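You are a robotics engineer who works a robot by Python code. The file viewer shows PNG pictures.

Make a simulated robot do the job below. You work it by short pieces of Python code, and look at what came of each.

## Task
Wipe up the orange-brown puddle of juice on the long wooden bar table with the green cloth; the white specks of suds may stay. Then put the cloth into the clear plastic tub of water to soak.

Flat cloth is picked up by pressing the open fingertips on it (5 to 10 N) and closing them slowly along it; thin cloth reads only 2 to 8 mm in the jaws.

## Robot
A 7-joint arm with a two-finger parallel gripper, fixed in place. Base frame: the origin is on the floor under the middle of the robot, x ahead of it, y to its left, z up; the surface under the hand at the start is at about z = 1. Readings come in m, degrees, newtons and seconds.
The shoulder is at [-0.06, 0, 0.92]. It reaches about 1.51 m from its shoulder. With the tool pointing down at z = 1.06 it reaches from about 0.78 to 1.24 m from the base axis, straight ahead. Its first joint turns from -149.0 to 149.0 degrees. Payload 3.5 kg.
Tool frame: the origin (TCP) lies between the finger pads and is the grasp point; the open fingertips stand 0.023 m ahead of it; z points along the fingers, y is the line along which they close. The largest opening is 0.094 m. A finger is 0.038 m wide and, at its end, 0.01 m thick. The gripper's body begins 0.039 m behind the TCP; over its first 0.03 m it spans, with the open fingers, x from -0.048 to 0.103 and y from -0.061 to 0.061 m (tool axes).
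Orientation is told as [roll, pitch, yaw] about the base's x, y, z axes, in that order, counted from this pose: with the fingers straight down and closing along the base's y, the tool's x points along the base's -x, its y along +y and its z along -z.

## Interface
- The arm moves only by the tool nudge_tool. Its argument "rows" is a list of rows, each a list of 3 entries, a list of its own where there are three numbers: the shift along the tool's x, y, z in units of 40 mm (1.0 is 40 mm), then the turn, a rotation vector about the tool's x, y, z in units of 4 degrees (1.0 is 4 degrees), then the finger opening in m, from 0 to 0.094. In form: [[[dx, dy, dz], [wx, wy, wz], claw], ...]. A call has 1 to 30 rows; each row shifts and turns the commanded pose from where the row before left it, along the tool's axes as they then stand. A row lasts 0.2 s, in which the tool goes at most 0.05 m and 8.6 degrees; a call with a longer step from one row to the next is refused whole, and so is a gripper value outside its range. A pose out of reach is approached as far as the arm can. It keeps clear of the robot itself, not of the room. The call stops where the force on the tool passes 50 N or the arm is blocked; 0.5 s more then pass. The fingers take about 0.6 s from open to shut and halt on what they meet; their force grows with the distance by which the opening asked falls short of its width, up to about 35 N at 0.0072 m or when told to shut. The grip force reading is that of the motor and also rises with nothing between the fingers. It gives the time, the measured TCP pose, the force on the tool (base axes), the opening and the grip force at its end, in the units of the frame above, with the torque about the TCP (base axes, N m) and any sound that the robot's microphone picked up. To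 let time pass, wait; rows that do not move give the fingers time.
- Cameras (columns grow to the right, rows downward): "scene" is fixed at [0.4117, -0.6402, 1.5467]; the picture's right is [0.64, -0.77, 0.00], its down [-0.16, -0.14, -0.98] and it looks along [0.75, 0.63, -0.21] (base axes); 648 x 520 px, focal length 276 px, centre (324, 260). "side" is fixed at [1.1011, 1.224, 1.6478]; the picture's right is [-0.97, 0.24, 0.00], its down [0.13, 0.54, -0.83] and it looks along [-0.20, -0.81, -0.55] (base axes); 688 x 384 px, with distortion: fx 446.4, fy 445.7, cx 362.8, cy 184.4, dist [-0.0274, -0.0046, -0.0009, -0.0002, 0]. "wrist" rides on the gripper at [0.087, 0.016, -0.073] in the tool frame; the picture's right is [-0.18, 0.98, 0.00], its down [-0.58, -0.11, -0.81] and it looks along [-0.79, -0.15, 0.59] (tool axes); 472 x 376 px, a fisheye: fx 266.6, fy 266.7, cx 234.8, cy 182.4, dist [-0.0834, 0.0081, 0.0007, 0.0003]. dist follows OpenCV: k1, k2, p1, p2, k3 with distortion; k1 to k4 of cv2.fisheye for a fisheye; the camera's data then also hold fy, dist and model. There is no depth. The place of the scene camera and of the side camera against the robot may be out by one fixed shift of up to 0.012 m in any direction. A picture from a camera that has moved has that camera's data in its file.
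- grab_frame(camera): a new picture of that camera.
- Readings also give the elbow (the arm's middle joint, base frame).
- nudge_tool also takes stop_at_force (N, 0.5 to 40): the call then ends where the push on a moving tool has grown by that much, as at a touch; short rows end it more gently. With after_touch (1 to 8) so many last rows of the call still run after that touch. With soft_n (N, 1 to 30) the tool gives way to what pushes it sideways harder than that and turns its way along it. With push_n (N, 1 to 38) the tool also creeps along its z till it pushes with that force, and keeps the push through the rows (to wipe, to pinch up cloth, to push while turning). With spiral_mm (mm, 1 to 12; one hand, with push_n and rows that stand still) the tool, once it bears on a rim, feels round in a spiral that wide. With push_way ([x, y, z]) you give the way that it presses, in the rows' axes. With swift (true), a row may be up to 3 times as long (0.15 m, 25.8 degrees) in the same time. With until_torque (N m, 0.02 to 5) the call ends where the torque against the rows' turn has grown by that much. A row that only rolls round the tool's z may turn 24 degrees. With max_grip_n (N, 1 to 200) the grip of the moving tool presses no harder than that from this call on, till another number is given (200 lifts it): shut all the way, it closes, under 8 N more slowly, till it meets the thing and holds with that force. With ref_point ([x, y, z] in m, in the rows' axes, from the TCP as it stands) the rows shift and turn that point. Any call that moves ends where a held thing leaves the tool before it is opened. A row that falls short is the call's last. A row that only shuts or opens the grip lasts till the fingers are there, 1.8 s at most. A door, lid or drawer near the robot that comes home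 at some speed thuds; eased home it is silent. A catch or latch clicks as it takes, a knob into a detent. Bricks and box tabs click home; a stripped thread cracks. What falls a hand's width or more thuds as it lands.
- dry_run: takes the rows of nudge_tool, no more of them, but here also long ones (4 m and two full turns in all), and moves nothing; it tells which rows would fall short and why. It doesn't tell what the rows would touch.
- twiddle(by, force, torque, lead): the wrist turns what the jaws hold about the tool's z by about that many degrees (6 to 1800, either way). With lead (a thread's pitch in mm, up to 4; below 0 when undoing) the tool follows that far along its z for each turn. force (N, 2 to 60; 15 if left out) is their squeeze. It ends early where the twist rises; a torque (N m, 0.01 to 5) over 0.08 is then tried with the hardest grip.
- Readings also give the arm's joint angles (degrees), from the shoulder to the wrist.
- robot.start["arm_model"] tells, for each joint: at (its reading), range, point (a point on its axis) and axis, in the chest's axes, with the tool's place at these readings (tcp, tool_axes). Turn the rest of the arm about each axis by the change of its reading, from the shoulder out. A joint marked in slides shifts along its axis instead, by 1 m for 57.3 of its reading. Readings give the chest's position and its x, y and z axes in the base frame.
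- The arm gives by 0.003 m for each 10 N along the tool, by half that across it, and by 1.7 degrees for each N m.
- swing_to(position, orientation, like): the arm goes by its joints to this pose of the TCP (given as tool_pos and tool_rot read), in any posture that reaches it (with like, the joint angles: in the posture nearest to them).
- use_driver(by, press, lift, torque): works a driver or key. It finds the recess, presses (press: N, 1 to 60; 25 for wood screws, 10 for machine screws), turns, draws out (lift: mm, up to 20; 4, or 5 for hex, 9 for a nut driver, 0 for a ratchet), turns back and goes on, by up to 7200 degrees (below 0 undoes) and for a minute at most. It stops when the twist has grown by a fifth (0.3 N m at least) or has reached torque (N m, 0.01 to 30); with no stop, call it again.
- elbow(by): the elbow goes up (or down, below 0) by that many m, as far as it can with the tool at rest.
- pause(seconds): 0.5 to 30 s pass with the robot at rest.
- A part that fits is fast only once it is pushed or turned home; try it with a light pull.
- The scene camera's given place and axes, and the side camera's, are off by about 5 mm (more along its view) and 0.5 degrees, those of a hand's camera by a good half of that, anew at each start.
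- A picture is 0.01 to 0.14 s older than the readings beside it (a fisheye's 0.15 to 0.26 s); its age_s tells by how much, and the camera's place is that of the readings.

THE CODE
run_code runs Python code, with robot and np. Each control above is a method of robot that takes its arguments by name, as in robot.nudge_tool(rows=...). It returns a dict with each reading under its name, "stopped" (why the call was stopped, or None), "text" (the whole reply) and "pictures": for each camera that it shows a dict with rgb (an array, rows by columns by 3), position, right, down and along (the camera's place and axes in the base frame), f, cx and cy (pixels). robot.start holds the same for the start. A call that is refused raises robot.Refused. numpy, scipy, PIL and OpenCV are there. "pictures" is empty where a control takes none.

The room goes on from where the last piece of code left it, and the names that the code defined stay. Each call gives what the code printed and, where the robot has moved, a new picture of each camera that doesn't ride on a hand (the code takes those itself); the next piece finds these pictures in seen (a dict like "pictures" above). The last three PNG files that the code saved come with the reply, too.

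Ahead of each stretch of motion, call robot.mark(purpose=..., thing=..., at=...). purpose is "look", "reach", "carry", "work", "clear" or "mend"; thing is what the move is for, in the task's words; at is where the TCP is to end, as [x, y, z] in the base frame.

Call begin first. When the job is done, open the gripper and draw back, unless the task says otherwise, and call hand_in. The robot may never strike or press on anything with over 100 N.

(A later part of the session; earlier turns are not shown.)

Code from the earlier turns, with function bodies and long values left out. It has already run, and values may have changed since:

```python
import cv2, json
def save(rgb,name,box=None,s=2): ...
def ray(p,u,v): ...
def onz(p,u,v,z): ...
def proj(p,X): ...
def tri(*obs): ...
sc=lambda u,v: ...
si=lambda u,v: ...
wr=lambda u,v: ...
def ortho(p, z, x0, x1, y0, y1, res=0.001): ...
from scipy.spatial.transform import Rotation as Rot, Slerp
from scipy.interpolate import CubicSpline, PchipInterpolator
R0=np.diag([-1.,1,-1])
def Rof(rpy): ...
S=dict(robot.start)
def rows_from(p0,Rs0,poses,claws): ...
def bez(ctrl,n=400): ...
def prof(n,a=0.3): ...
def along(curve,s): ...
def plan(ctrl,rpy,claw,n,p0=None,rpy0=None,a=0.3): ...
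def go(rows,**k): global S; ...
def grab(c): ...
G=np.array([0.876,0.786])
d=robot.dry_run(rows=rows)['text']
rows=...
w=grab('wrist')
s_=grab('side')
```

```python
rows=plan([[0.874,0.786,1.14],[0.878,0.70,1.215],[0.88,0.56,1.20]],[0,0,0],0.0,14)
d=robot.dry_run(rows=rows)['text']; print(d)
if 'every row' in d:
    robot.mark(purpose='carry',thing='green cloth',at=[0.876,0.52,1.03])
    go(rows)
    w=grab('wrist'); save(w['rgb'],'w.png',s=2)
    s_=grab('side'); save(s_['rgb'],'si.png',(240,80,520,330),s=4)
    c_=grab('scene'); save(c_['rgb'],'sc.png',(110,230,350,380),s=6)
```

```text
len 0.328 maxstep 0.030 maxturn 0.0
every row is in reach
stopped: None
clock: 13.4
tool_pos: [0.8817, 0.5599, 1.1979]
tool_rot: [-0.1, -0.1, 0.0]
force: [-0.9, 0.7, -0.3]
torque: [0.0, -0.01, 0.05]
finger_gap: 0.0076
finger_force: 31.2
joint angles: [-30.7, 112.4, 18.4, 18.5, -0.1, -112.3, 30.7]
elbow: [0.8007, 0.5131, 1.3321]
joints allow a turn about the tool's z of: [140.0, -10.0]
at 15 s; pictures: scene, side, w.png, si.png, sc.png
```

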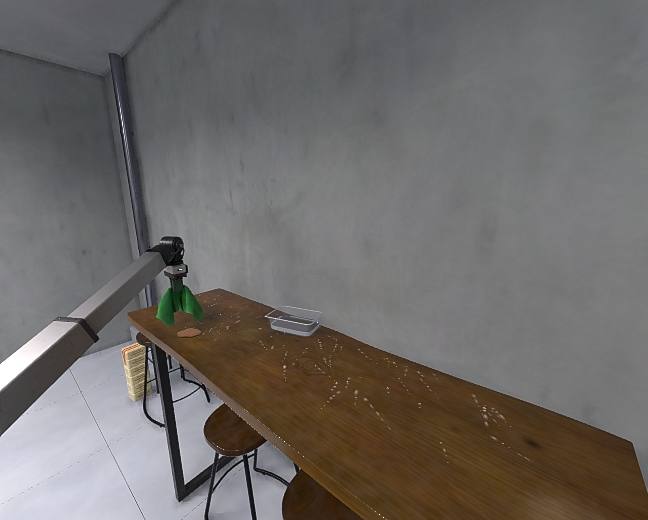

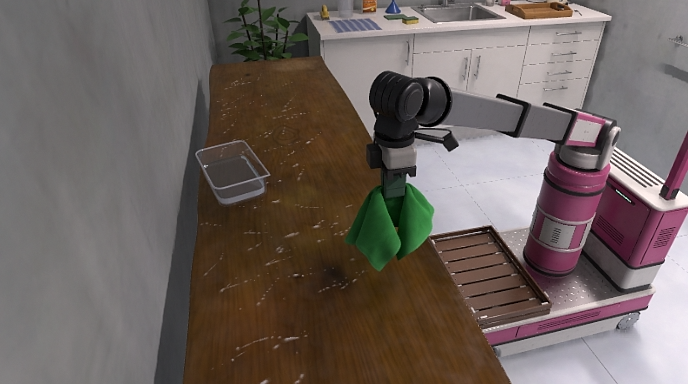

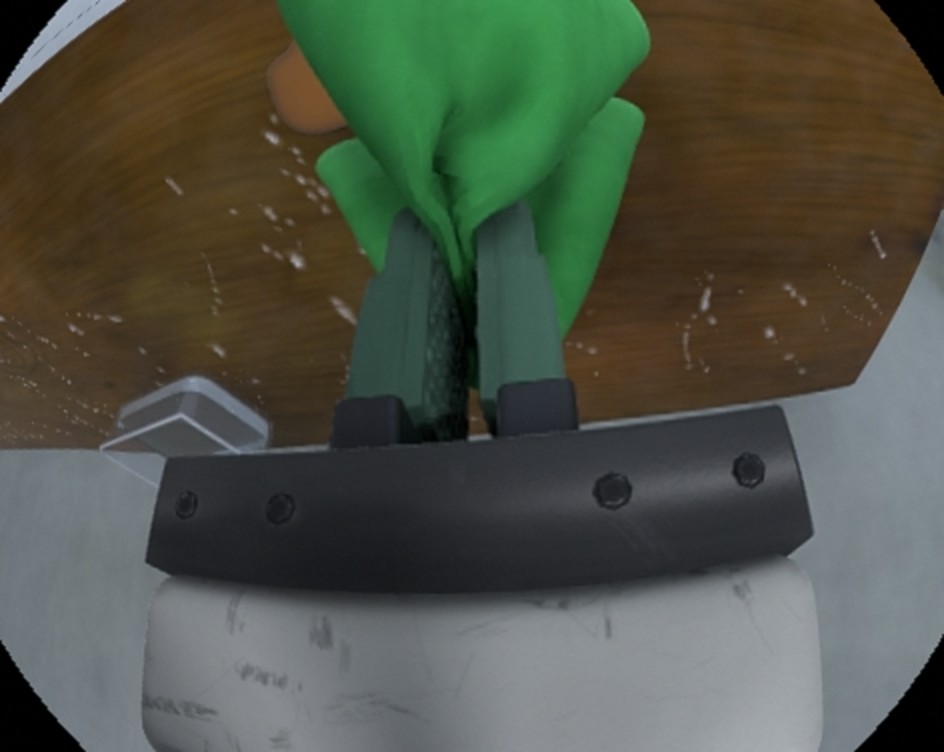

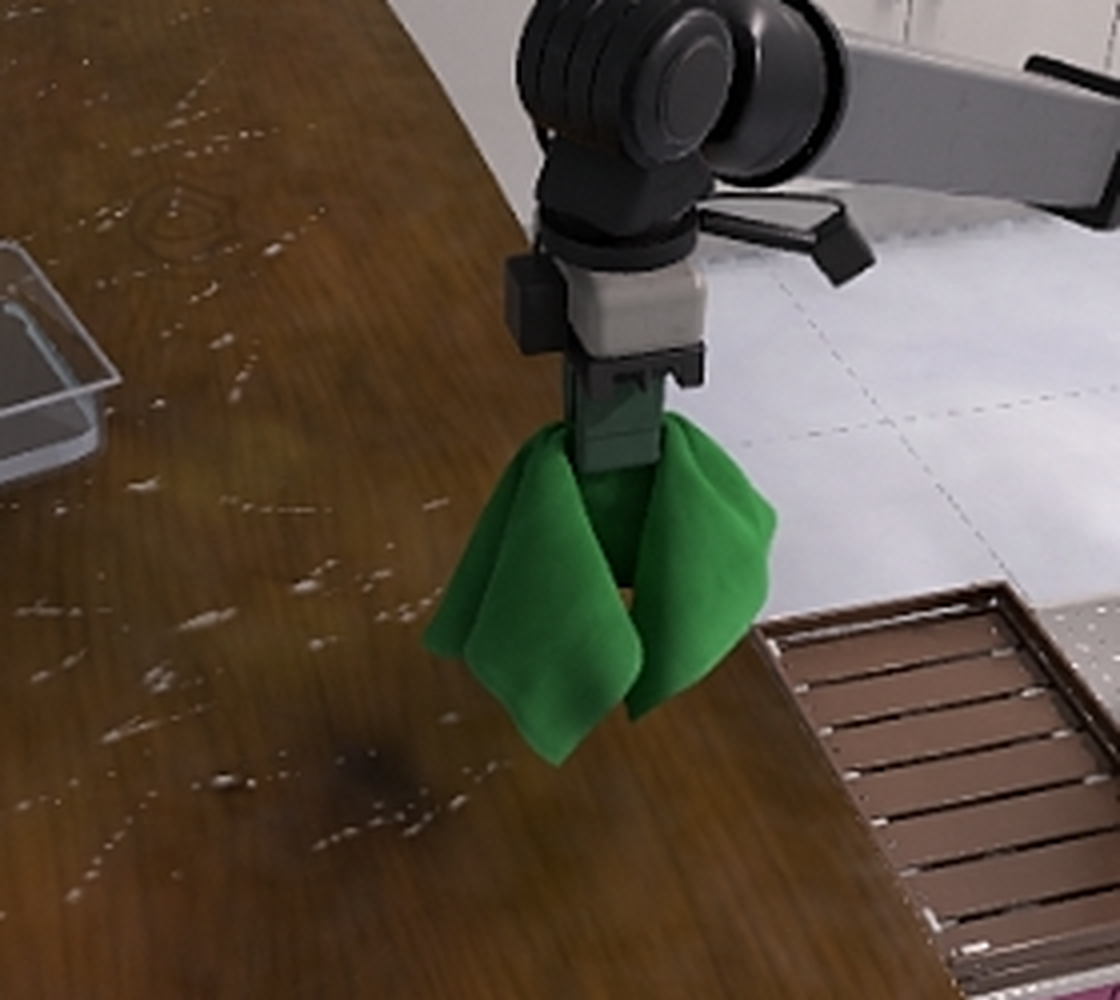

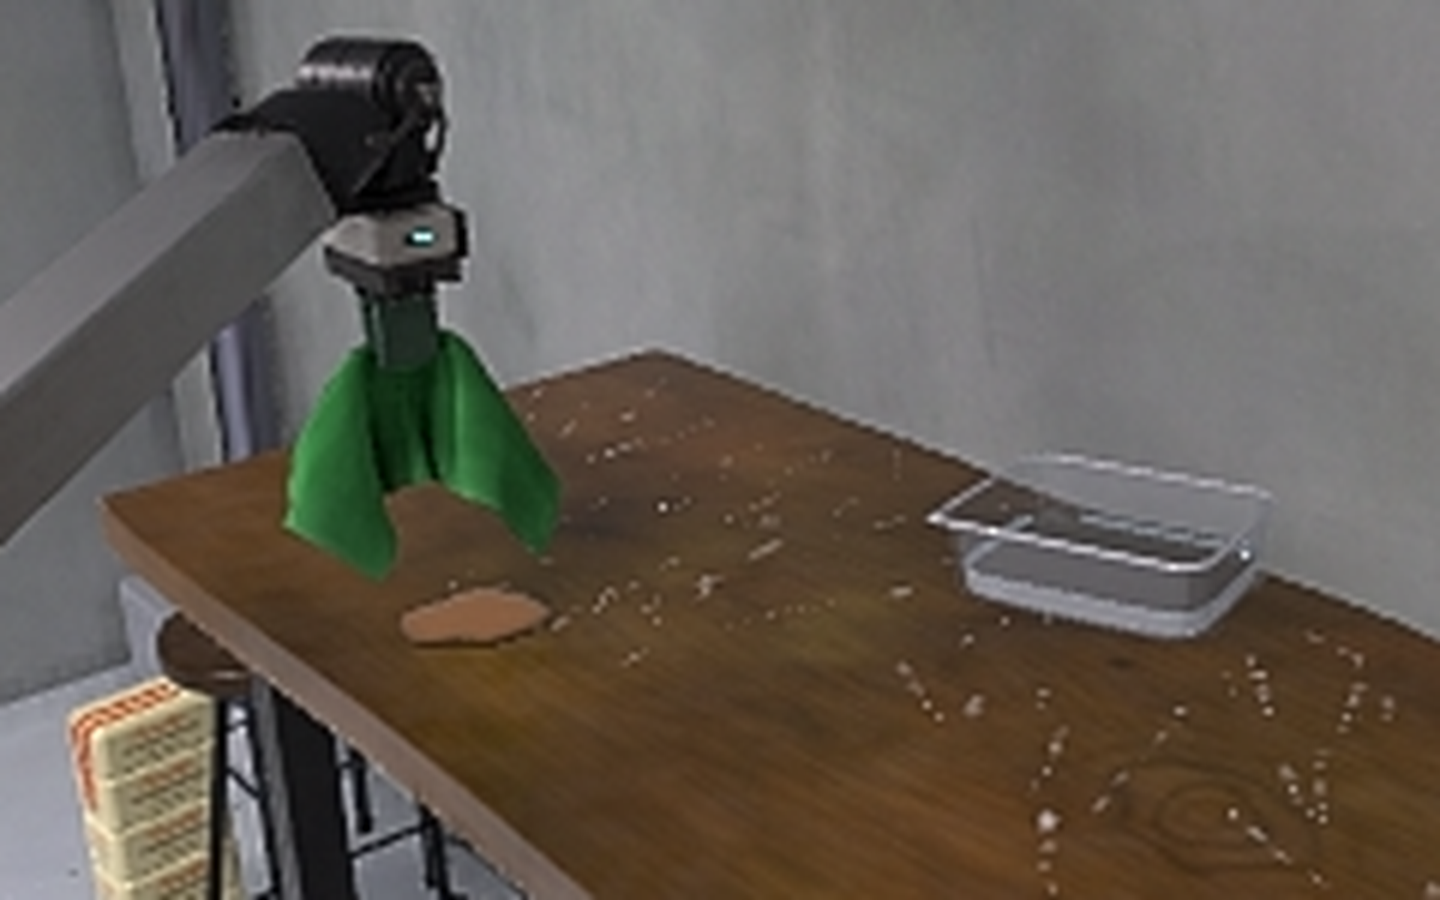

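```python
H0=dict(w=w,s=s_,c=c_,pos=S['tool_pos'])
rows=plan([[0.865,0.555,1.14],[0.85,0.555,1.10],[0.85,0.555,1.052]],[0,0,0],0.0,8)
d=robot.dry_run(rows=rows)['text']; print(d)
if 'every row' in d:
    robot.mark(purpose='carry',thing='green cloth',at=[0.85,0.555,1.028])
    r=go(rows)
    if not r['stopped'] and r['force'][2]<4:
        go([[[0,0,0.004/0.04],[0,0,0],0.0]]*9,stop_at_force=4)
    w=grab('wrist'); save(w['rgb'],'w.png',s=2)
    s_=grab('side'); save(s_['rgb'],'si.png',(260,130,520,350),s=4)
    c_=grab('scene'); save(c_['rgb'],'sc.png',(110,250,290,380),s=7)
```

```text
len 0.150 maxstep 0.024 maxturn 0.0
every row is in reach
stopped: None
clock: 18.9
tool_pos: [0.8502, 0.5541, 1.0508]
tool_rot: [0.2, 0.2, 0.0]
force: [-0.1, -0.1, -0.4]
torque: [-0.01, 0.01, 0.01]
finger_gap: 0.0076
finger_force: 31.0
joint angles: [-31.3, 105.9, 16.2, 16.3, 0.3, -105.9, 31.3]
elbow: [0.7695, 0.5036, 1.1996]
joints allow a turn about the tool's z of: [140.0, -200.0]
stopped: stopped in row 6: the force on the tool changed by as much as was asked; the commanded pose now lies on the row's line, as far along as the tool got
clock: 20.7
tool_pos: [0.8514, 0.5551, 1.0341]
tool_rot: [0.2, 0.2, 0.0]
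force: [-0.2, -0.7, 3.3]
torque: [0.02, -0.02, 0.05]
finger_gap: 0.0073
finger_force: 31.1
joint angles: [-31.3, 105.1, 16.1, 16.2, 0.3, -105.1, 31.3]
elbow: [0.7664, 0.5031, 1.1801]
joints allow a turn about the tool's z of: [140.0, -200.0]
stopped in row 6: the force on the tool changed by as much as was asked; the commanded pose now lies on the row's line, as far along as the tool got
at 21 s; pictures: scene, side, w.png, si.png, sc.png
```

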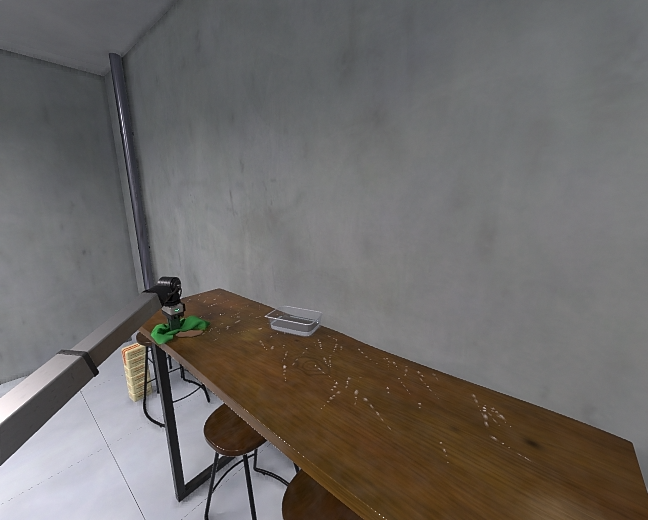

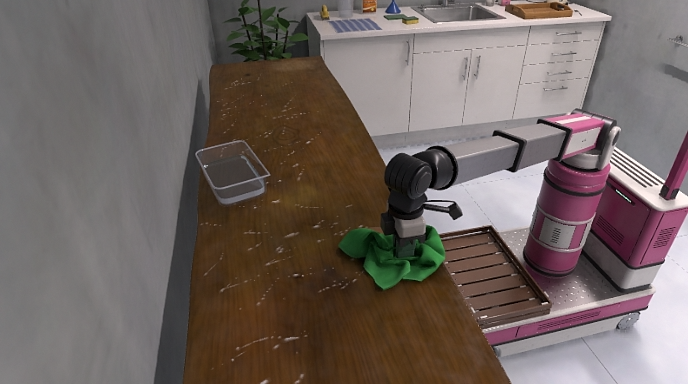

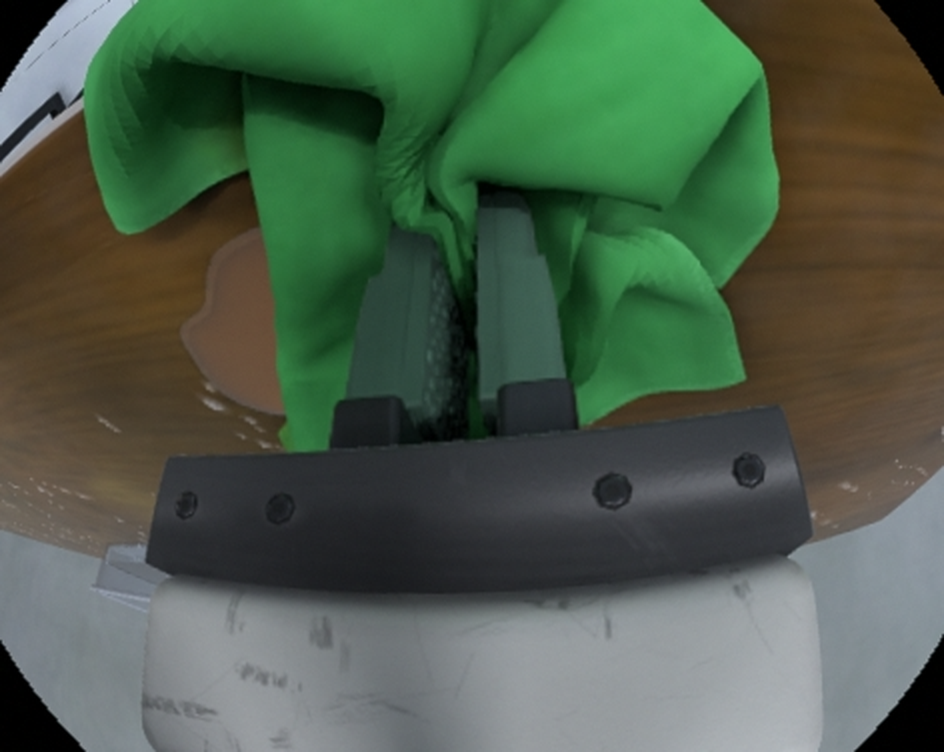

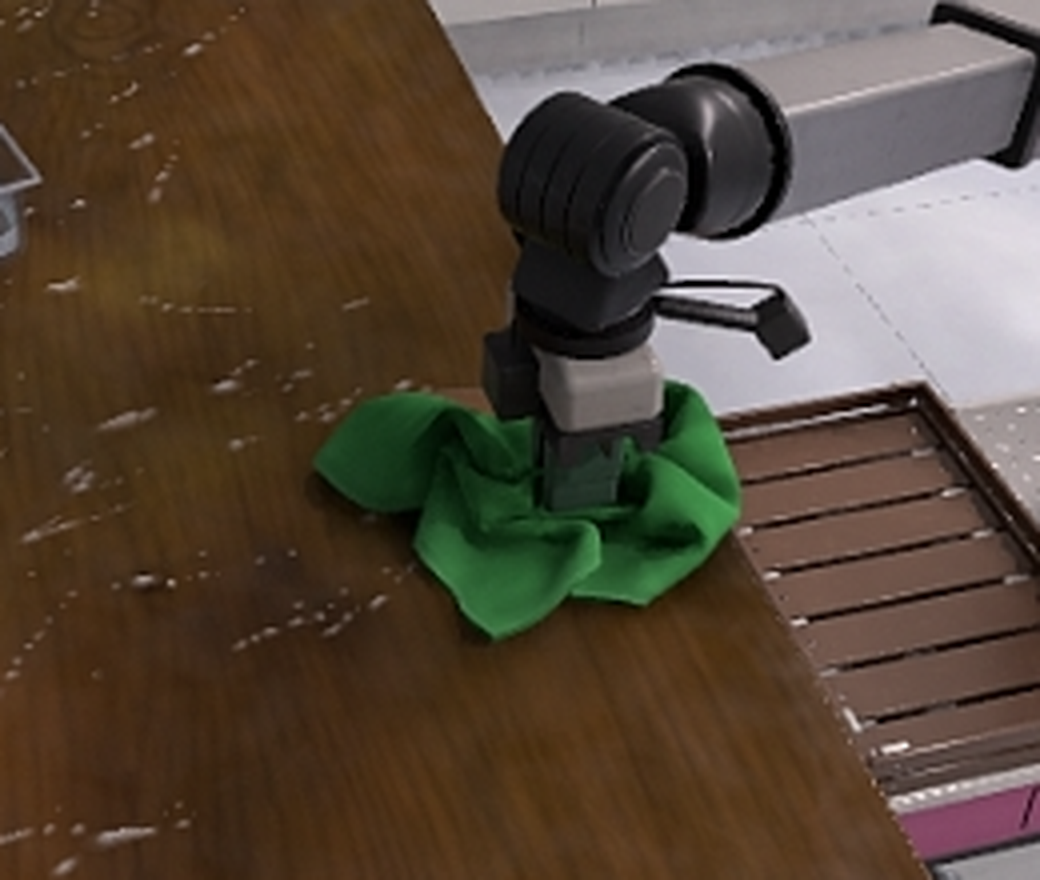

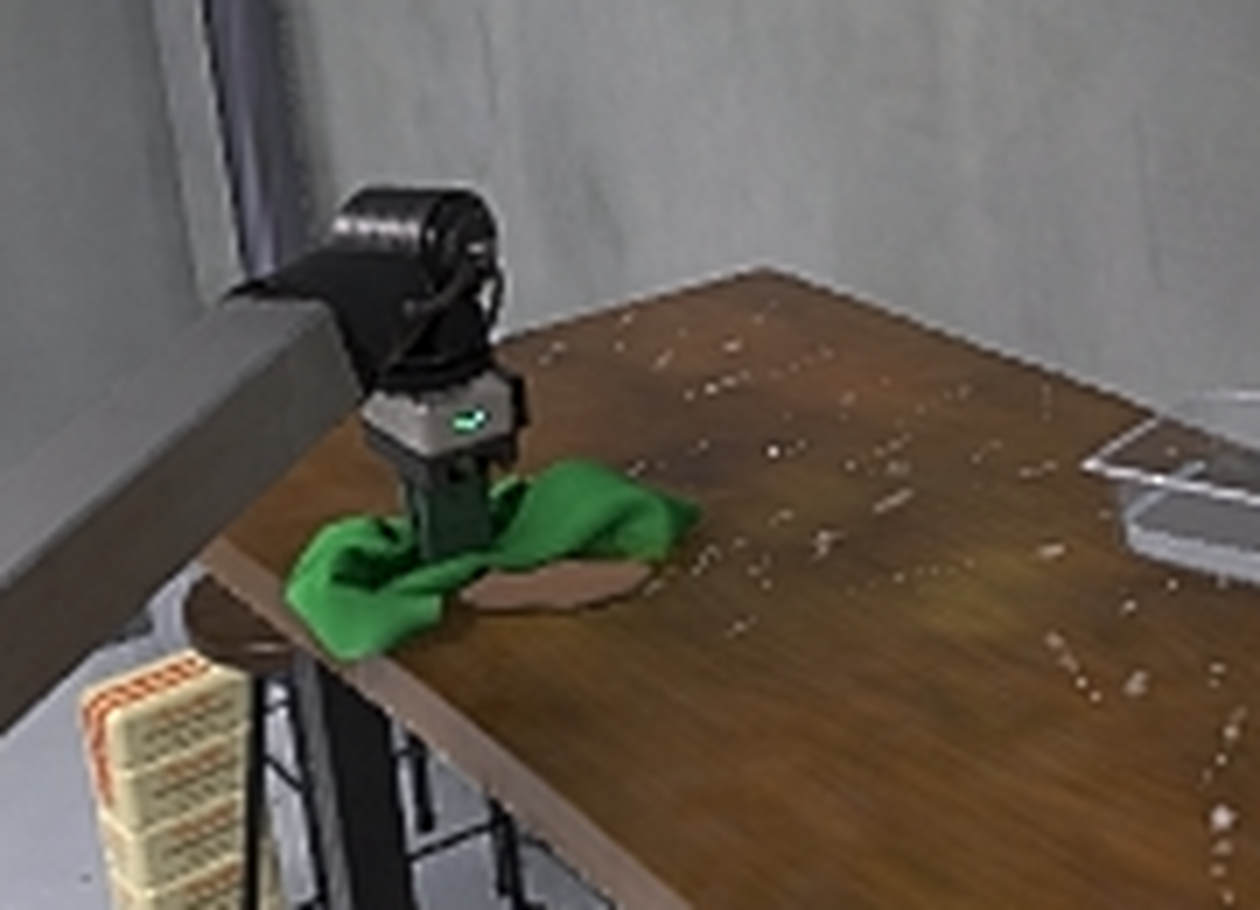

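```python
def wipe_rows(pts,n,a=0.15):
    p0=np.array(S['tool_pos']); Ra=Rof(S['tool_rot'])
    C=np.array([[p0[0],p0[1]]]+list(pts)); t=np.r_[0,np.cumsum(np.linalg.norm(np.diff(C,axis=0),axis=1))]
    cv=PchipInterpolator(t,C)(np.linspace(0,t[-1],500)); cv=np.c_[cv,np.full(len(cv),p0[2])]
    q,L=along(cv,prof(n,a)); print('len %.3f'%L)
    return rows_from(p0,Ra,[(x,Ra) for x in q],[0.0]*n)
def look():
    global w,s_,c_
    w=grab('wrist'); save(w['rgb'],'w.png',s=2)
    s_=grab('side'); save(s_['rgb'],'si.png',(260,120,500,320),s=4.5)
    c_=grab('scene'); save(c_['rgb'],'sc.png',(120,260,290,380),s=7)
rows=wipe_rows([[0.852,0.50],[0.853,0.44],[0.857,0.422],[0.867,0.415]],14)
d=robot.dry_run(rows=rows)['text']; print(d)
if 'every row' in d:
    robot.mark(purpose='work',thing='puddle of juice',at=[0.867,0.415,1.032])
    go(rows,push_n=6)
    look()
```

```text
len 0.146
every row is in reach
stopped: None
clock: 24.0
tool_pos: [0.864, 0.4139, 1.0298]
tool_rot: [0.3, 0.3, 0.1]
force: [-2.5, 1.9, 5.3]
torque: [0.04, 0.1, 0.04]
finger_gap: 0.0072
finger_force: 31.0
joint angles: [-24.0, 105.6, 14.7, 14.7, 0.5, -105.8, 24.1]
elbow: [0.7785, 0.3727, 1.175]
joints allow a turn about the tool's z of: [140.0, -190.0]
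at 24 s; pictures: scene, side, w.png, si.png, sc.png
```

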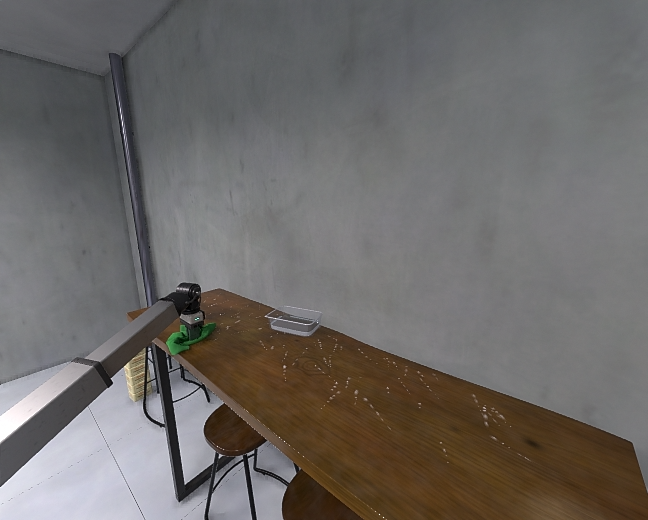

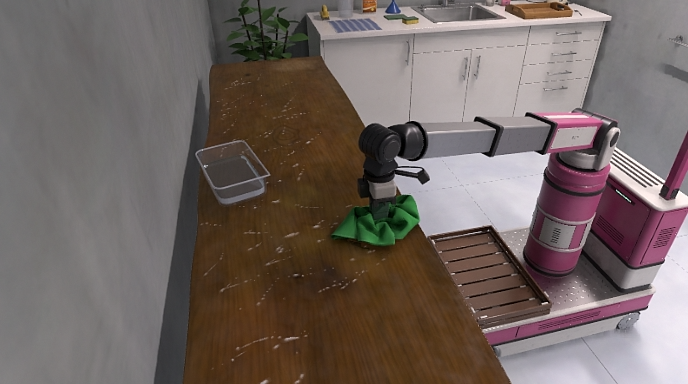

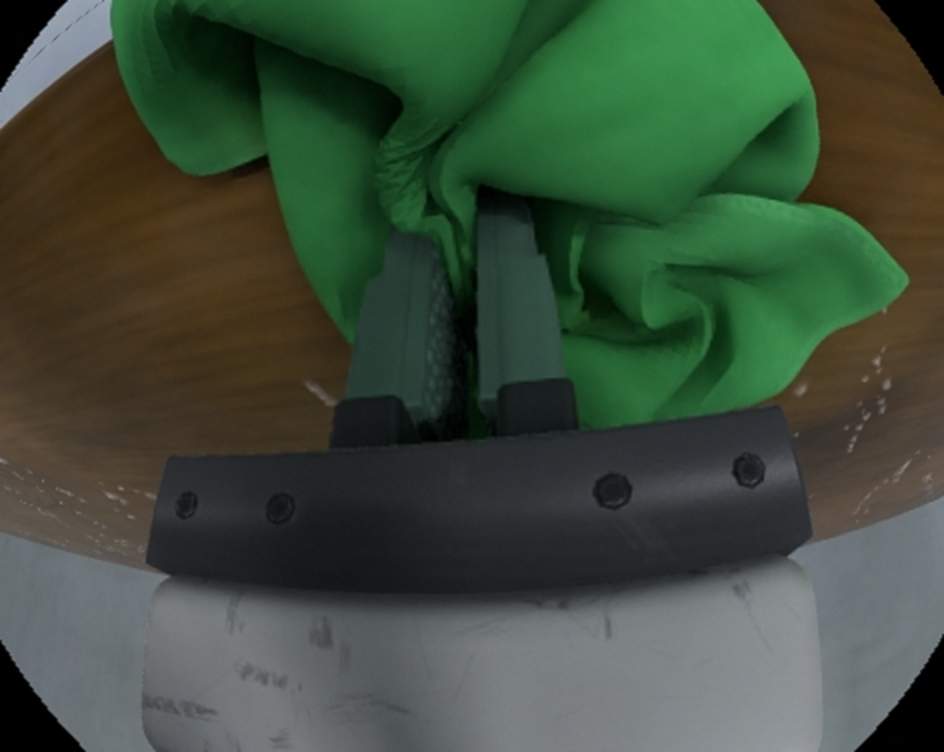

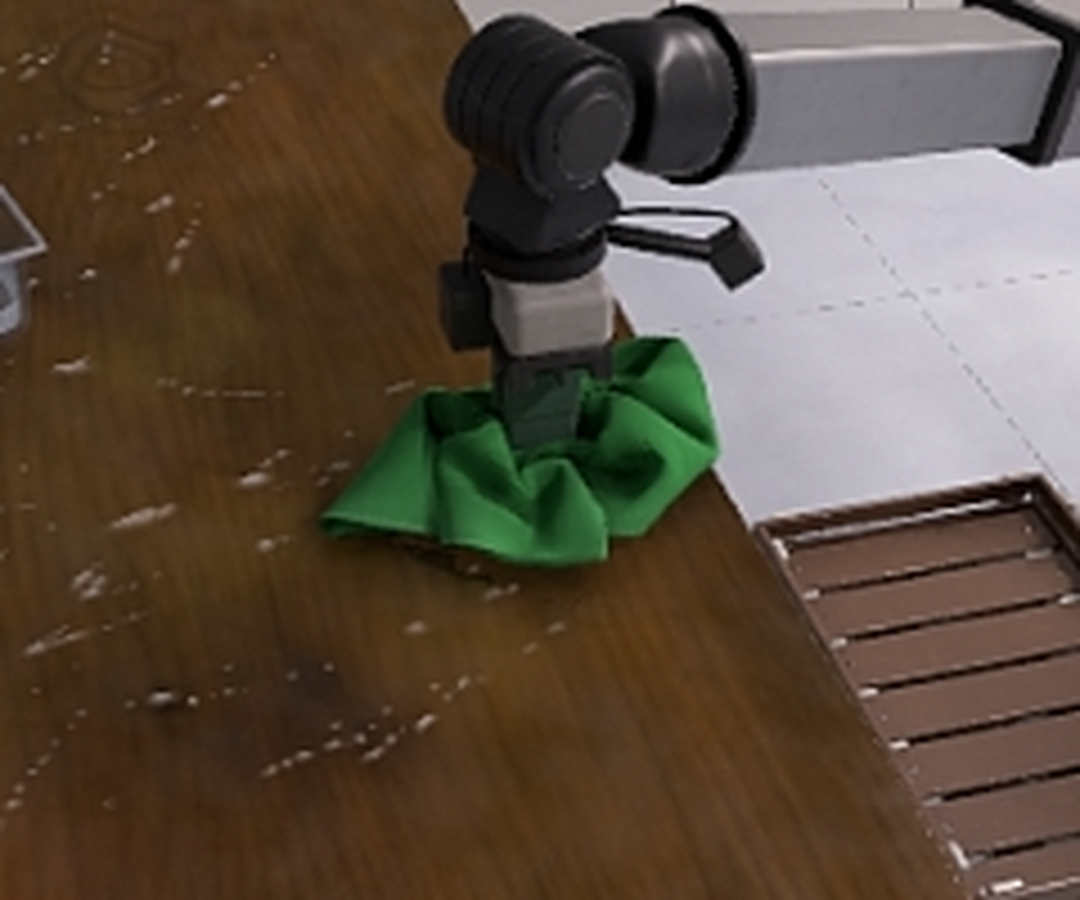

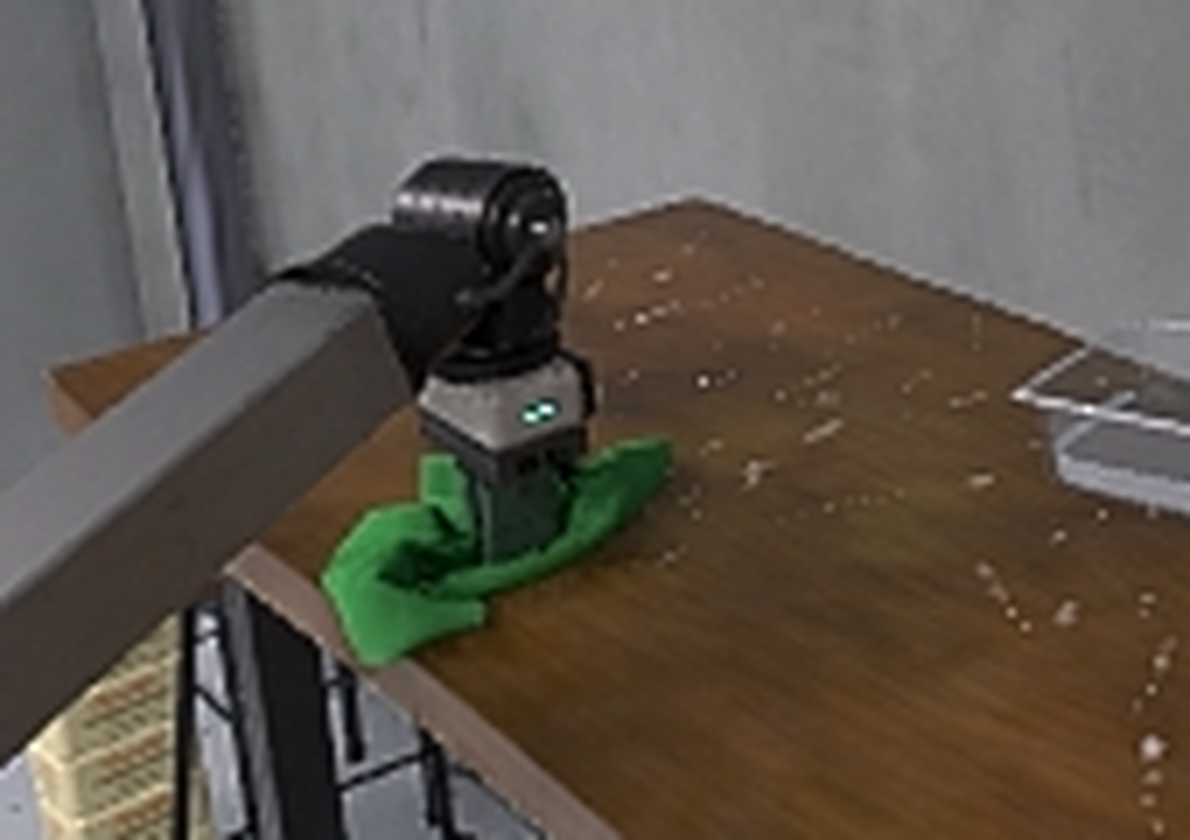

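```python
rows=wipe_rows([[0.885,0.414],[0.901,0.428],[0.905,0.46],[0.905,0.53],[0.903,0.565],[0.892,0.582]],19)
d=robot.dry_run(rows=rows)['text']; print(d)
if 'every row' in d:
    robot.mark(purpose='work',thing='puddle of juice',at=[0.892,0.582,1.03])
    go(rows,push_n=6)
    look()
```

```text
len 0.201
every row is in reach
stopped: None
clock: 28.2
tool_pos: [0.8949, 0.5815, 1.031]
tool_rot: [0.1, 0.0, 0.0]
force: [1.4, -2.1, 6.6]
torque: [-0.06, -0.01, 0.03]
finger_gap: 0.0072
finger_force: 31.1
joint angles: [-31.3, 104.2, 17.5, 17.6, 0.1, -104.2, 31.3]
elbow: [0.8109, 0.532, 1.178]
joints allow a turn about the tool's z of: [140.0, -200.0]
at 28 s; pictures: scene, side, w.png, si.png, sc.png
```

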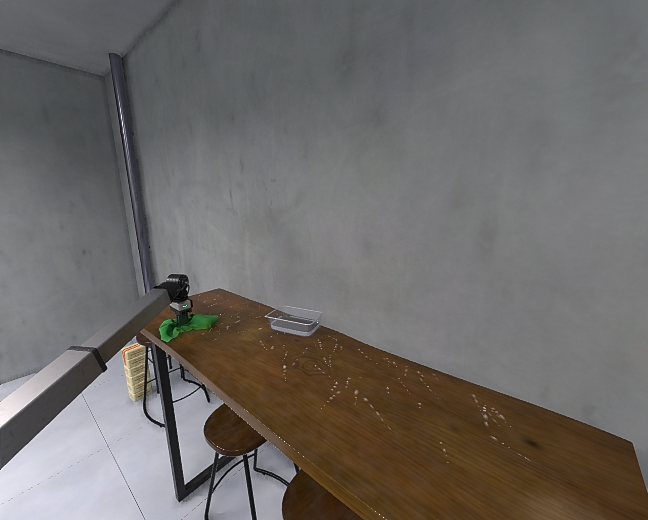

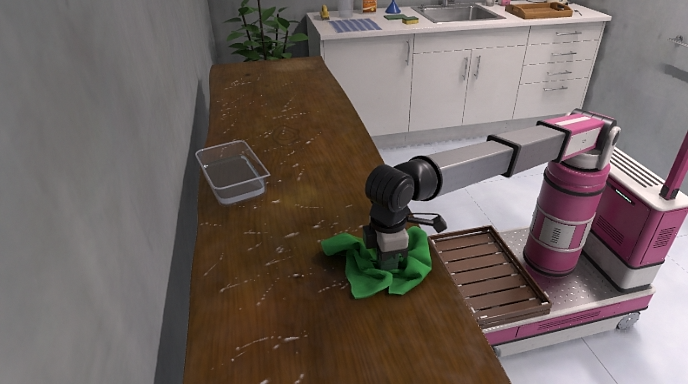

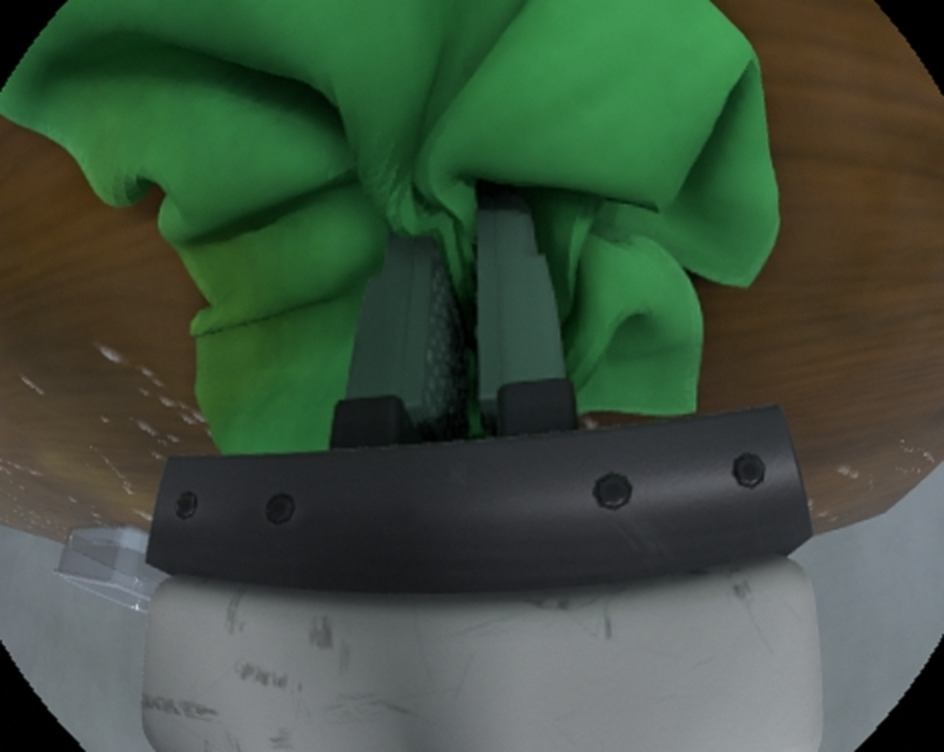

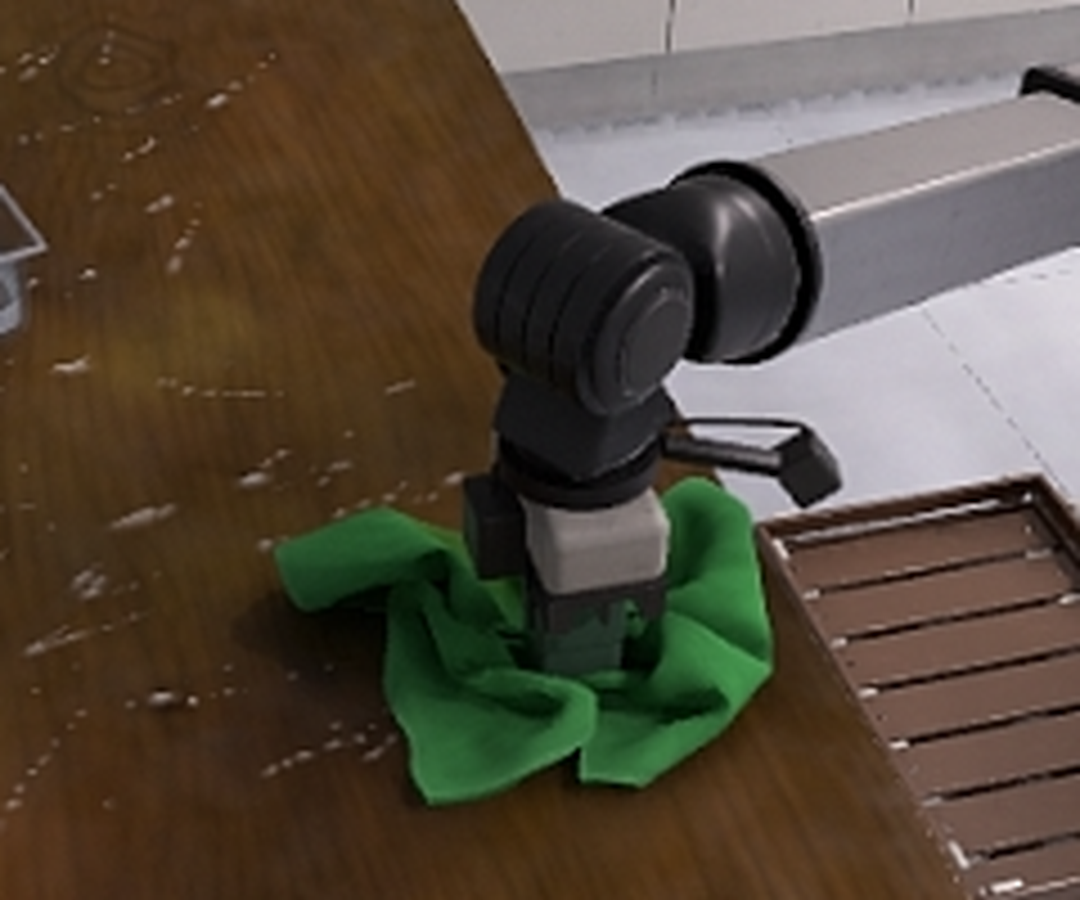

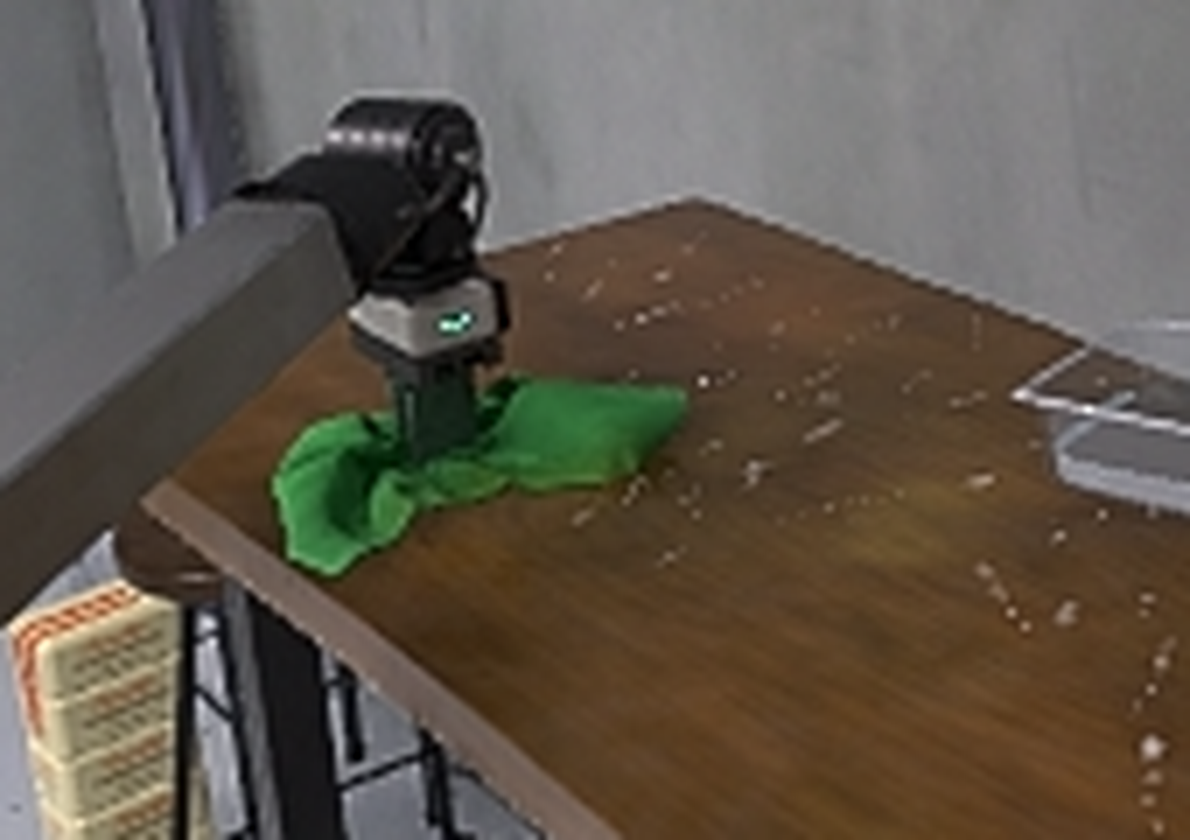

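```python
rows=wipe_rows([[0.884,0.572],[0.88,0.55],[0.88,0.48],[0.882,0.43],[0.89,0.39]],16)
d=robot.dry_run(rows=rows)['text']; print(d)
if 'every row' in d:
    robot.mark(purpose='work',thing='puddle of juice',at=[0.89,0.39,1.03])
    go(rows,push_n=6)
    look()
```

```text
len 0.198
every row is in reach
stopped: None
clock: 32.0
tool_pos: [0.8889, 0.3918, 1.0301]
tool_rot: [0.4, 0.2, 0.1]
force: [0.3, 2.2, 5.8]
torque: [0.05, 0.02, 0.01]
finger_gap: 0.0072
finger_force: 31.2
joint angles: [-22.3, 105.4, 15.0, 15.0, 0.5, -105.4, 22.4]
elbow: [0.8007, 0.3496, 1.1754]
joints allow a turn about the tool's z of: [150.0, -190.0]
at 32 s; pictures: scene, side, w.png, si.png, sc.png
```

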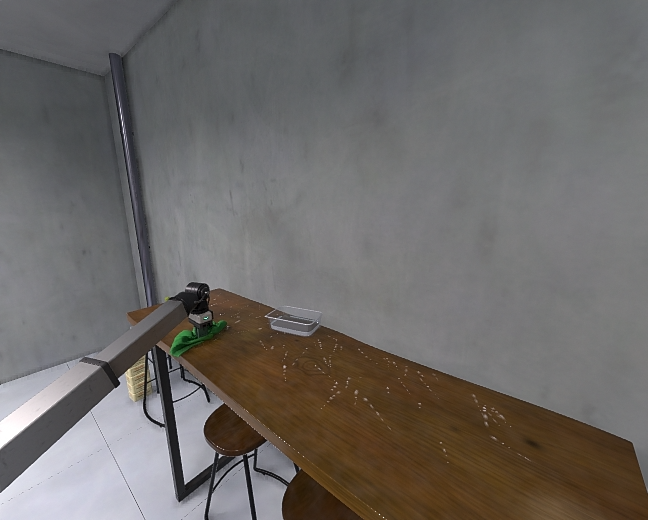

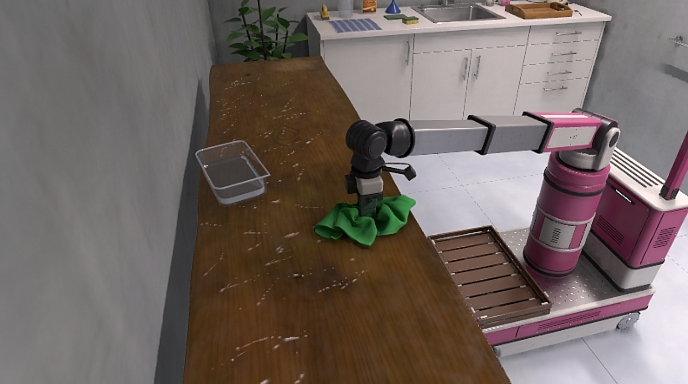

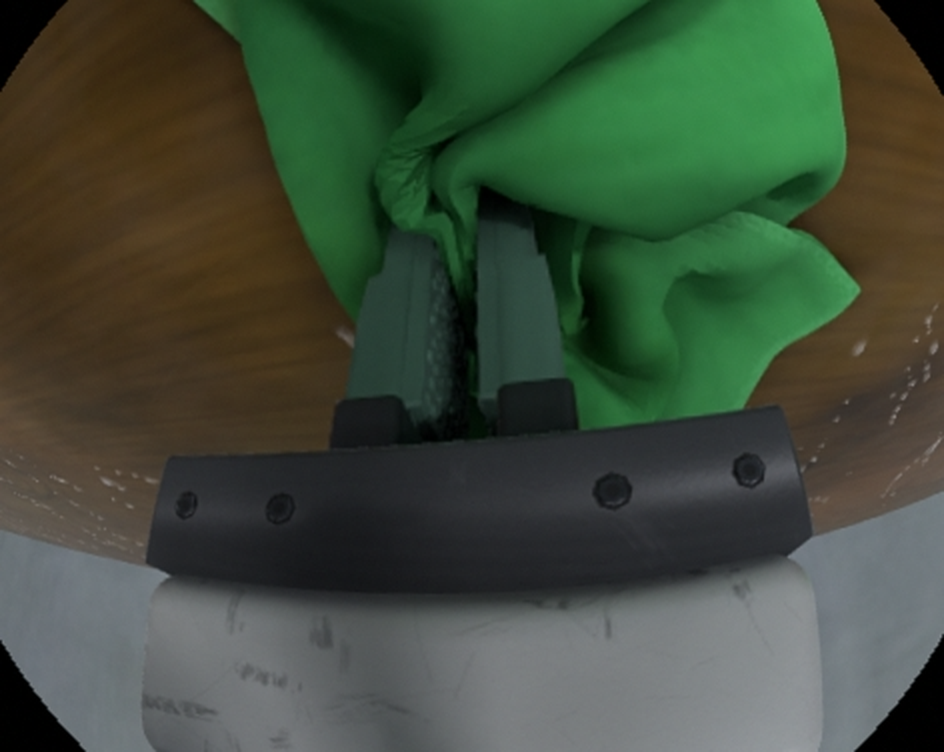

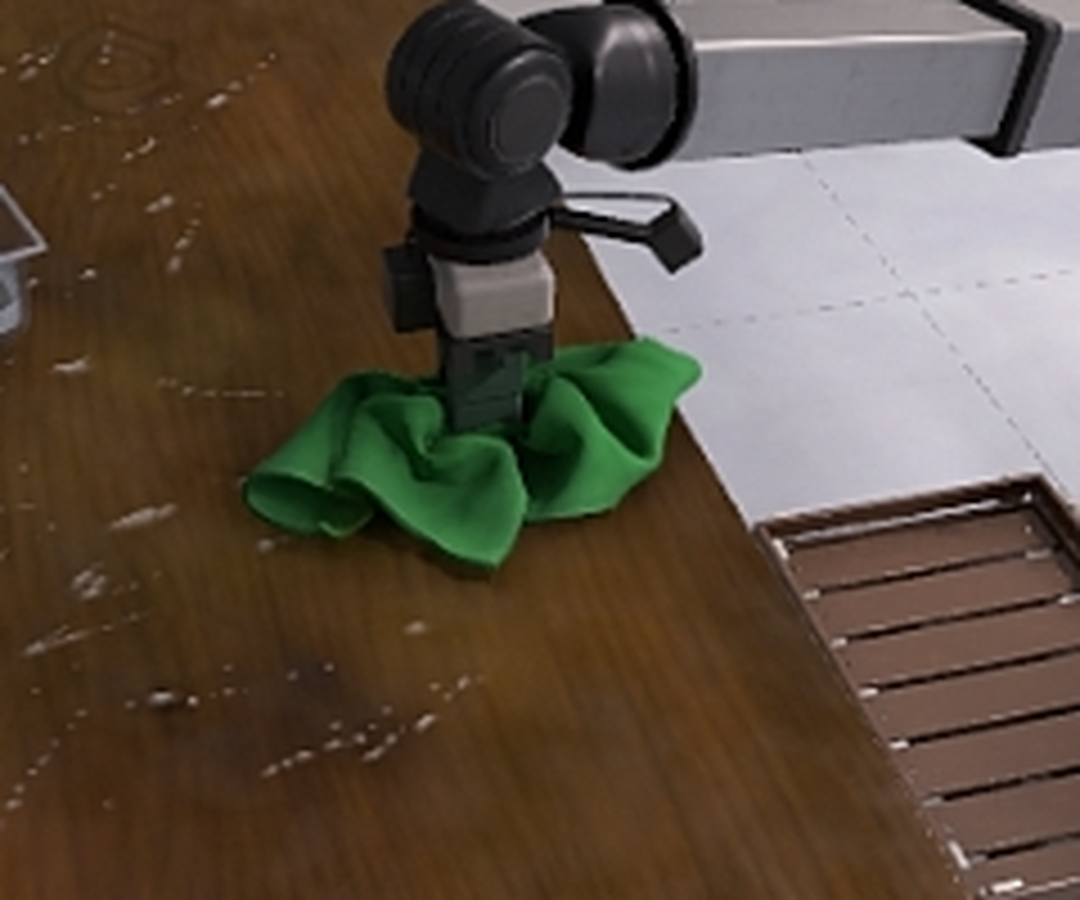

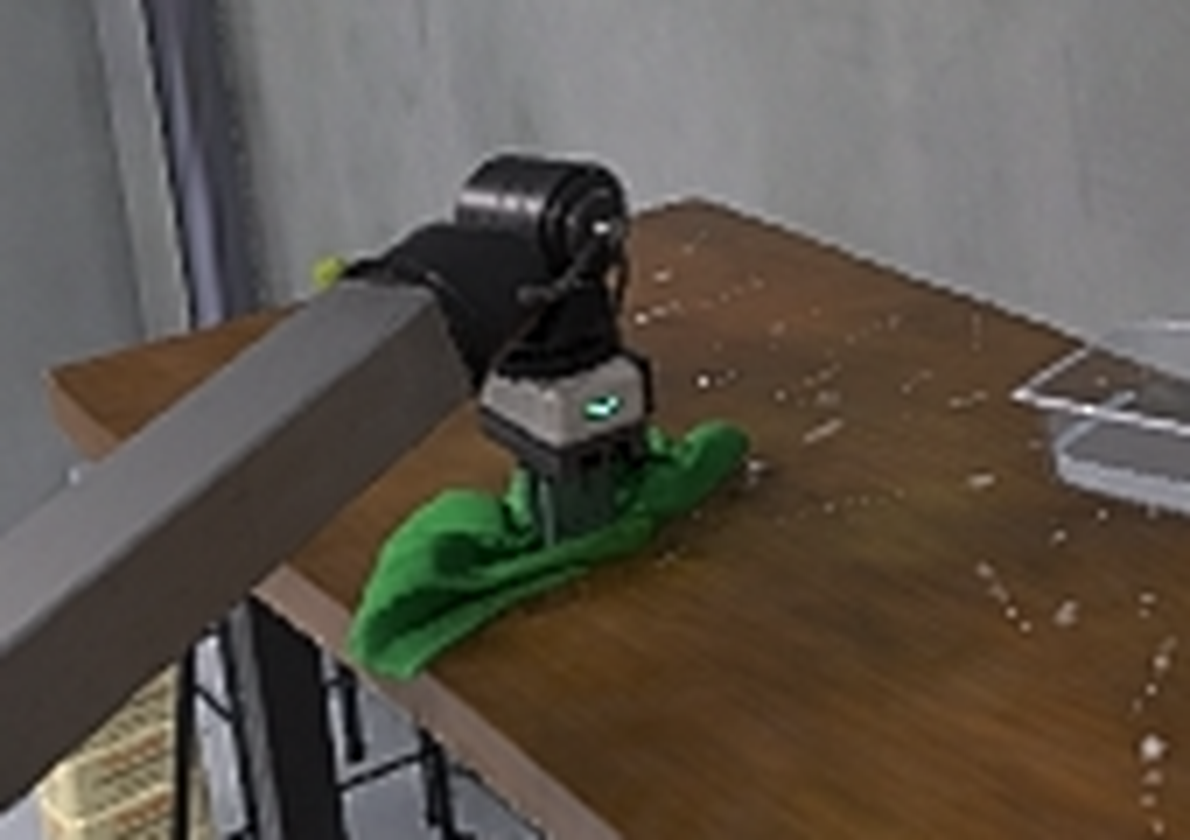

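```python
hs=lambda u,v:(H0['s'],240+u/4-.5,80+v/4-.5)
hc=lambda u,v:(H0['c'],110+u/6-.5,230+v/6-.5)
hw=lambda u,v:(H0['w'],u/2-.5,v/2-.5)
p=np.array(H0['pos'])
for nm,o in [('A',(hs(557,766),hw(620,100))),('B',(hs(424,645),hc(562,490))),('C',(hc(540,556),hw(355,140))),('D',(hs(632,721),hc(283,523))),('E',(hs(424,645),hw(318,165)))]:
    X,e=tri(*o); print(nm,(X-p).round(3),e)
def gmask(pic):
    a=np.asarray(pic['rgb']).astype(int); return (a[...,1]>a[...,0]*1.35+4)&(a[...,1]>a[...,2]*1.3+2)
def carve(pics,c,zs,half=0.16,res=0.002):
    xs=np.arange(c[0]+half,c[0]-half,-res); ys=np.arange(c[1]+half,c[1]-half,-res); X,Y=np.meshgrid(xs,ys,indexing='ij'); out=[]
    for z in zs:
        ok=np.ones(X.size,bool)
        for pic in pics:
            m=gmask(pic)
            if pic.get('model')=='fisheye':
                m=m.copy(); a=np.asarray(pic['rgb']).astype(int); m|=a.sum(2)<15
                mm=np.zeros(m.shape,np.uint8); cv2.fillPoly(mm,[np.array([[195,103],[262,95],[290,210],[395,200],[428,240],[420,376],[65,376],[78,226],[165,222]])],1); m|=mm>0
            m=cv2.dilate(m.astype(np.uint8),np.ones((3,3),np.uint8))>0
            uv=np.round(proj(pic,np.c_[X.ravel(),Y.ravel(),np.full(X.size,z)])).astype(int)
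            ins=(uv[:,0]>=0)&(uv[:,0]<m.shape[1])&(uv[:,1]>=0)&(uv[:,1]<m.shape[0])
            v=np.ones(X.size,bool); v[ins]=m[uv[ins,1],uv[ins,0]]; ok&=v
        out.append(ok.reshape(X.shape))
        if ok.any(): print('z %.3f x %.3f..%.3f y %.3f..%.3f'%(z,X.ravel()[ok].min()-c[0],X.ravel()[ok].max()-c[0],Y.ravel()[ok].min()-c[1],Y.ravel()[ok].max()-c[1]))
    return out,X,Y
o,X,Y=carve([H0['s'],H0['c'],H0['w']],p,np.arange(1.16,0.99,-0.02))
im=np.vstack([np.hstack([np.pad(x,1,constant_values=1) for x in o[i:i+3]]) for i in (0,3,6)]).astype(np.uint8)*255
save(im,'c.png',s=2)
def rpy_of(R): return Rot.from_matrix(R@R0).as_euler('xyz',degrees=True)
def lean(yaw,tilt,head=8):
    ax=np.array([-np.sin(np.radians(head)),np.cos(np.radians(head)),0])
    return rpy_of(Rot.from_rotvec(-tilt*ax,degrees=True).as_matrix()@Rof([0,0,yaw]))
for z,tilt in [(1.28,0),(1.28,8),(1.28,12),(1.28,16),(1.25,8),(1.2,0),(1.06,0)]:
    rp=lean(-74,tilt)
    rows=plan([[0.89,0.39,1.2],[1.02,0.32,z+.02],[1.192,0.179,z]],rp,0.0,18)
    print(z,tilt,rp.round(1),robot.dry_run(rows=rows)['text'])
```

```text
A [ 0.034  0.069 -0.167] [0.0046, 0.0046]
B [ 0.083 -0.016 -0.149] [0.002, 0.002]
C [ 0.035 -0.067 -0.172] [0.0015, 0.0015]
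D [-0.04   0.07  -0.151] [0.0401, 0.0401]
E [ 0.069 -0.113 -0.229] [0.0046, 0.0046]
z 1.160 x -0.066..0.048 y -0.034..0.050
z 1.140 x -0.078..0.060 y -0.040..0.062
z 1.120 x -0.092..0.072 y -0.066..0.082
z 1.100 x -0.102..0.084 y -0.094..0.076
z 1.080 x -0.108..0.084 y -0.124..0.074
z 1.060 x -0.090..0.086 y -0.098..0.076
z 1.040 x -0.074..0.080 y -0.088..0.072
z 1.020 x -0.056..0.064 y -0.052..0.032
len 0.509 maxstep 0.036 maxturn 5.3
1.28 0 [  0.   0. -74.] would fall short: row 16, 17 (row 16: joint 3, 4, 6 at its end (1 is at the shoulder); short by 0.013 m and 2.0 degrees; no clear posture reaches the last pose from here)
len 0.509 maxstep 0.036 maxturn 5.3
1.28 8 [  7.9  -1.1 -74.1] every row is in reach
len 0.509 maxstep 0.036 maxturn 5.3
1.28 12 [ 11.9  -1.7 -74.2] every row is in reach
len 0.509 maxstep 0.036 maxturn 5.4
1.28 16 [ 15.9  -2.2 -74.3] every row is in reach
len 0.494 maxstep 0.035 maxturn 5.3
1.25 8 [  7.9  -1.1 -74.1] every row is in reach
len 0.471 maxstep 0.033 maxturn 5.3
1.2 0 [  0.   0. -74.] every row is in reach
len 0.439 maxstep 0.031 maxturn 5.3
1.06 0 [  0.   0. -74.] every row is in reach
at 32 s; pictures: scene, side, c.png
```

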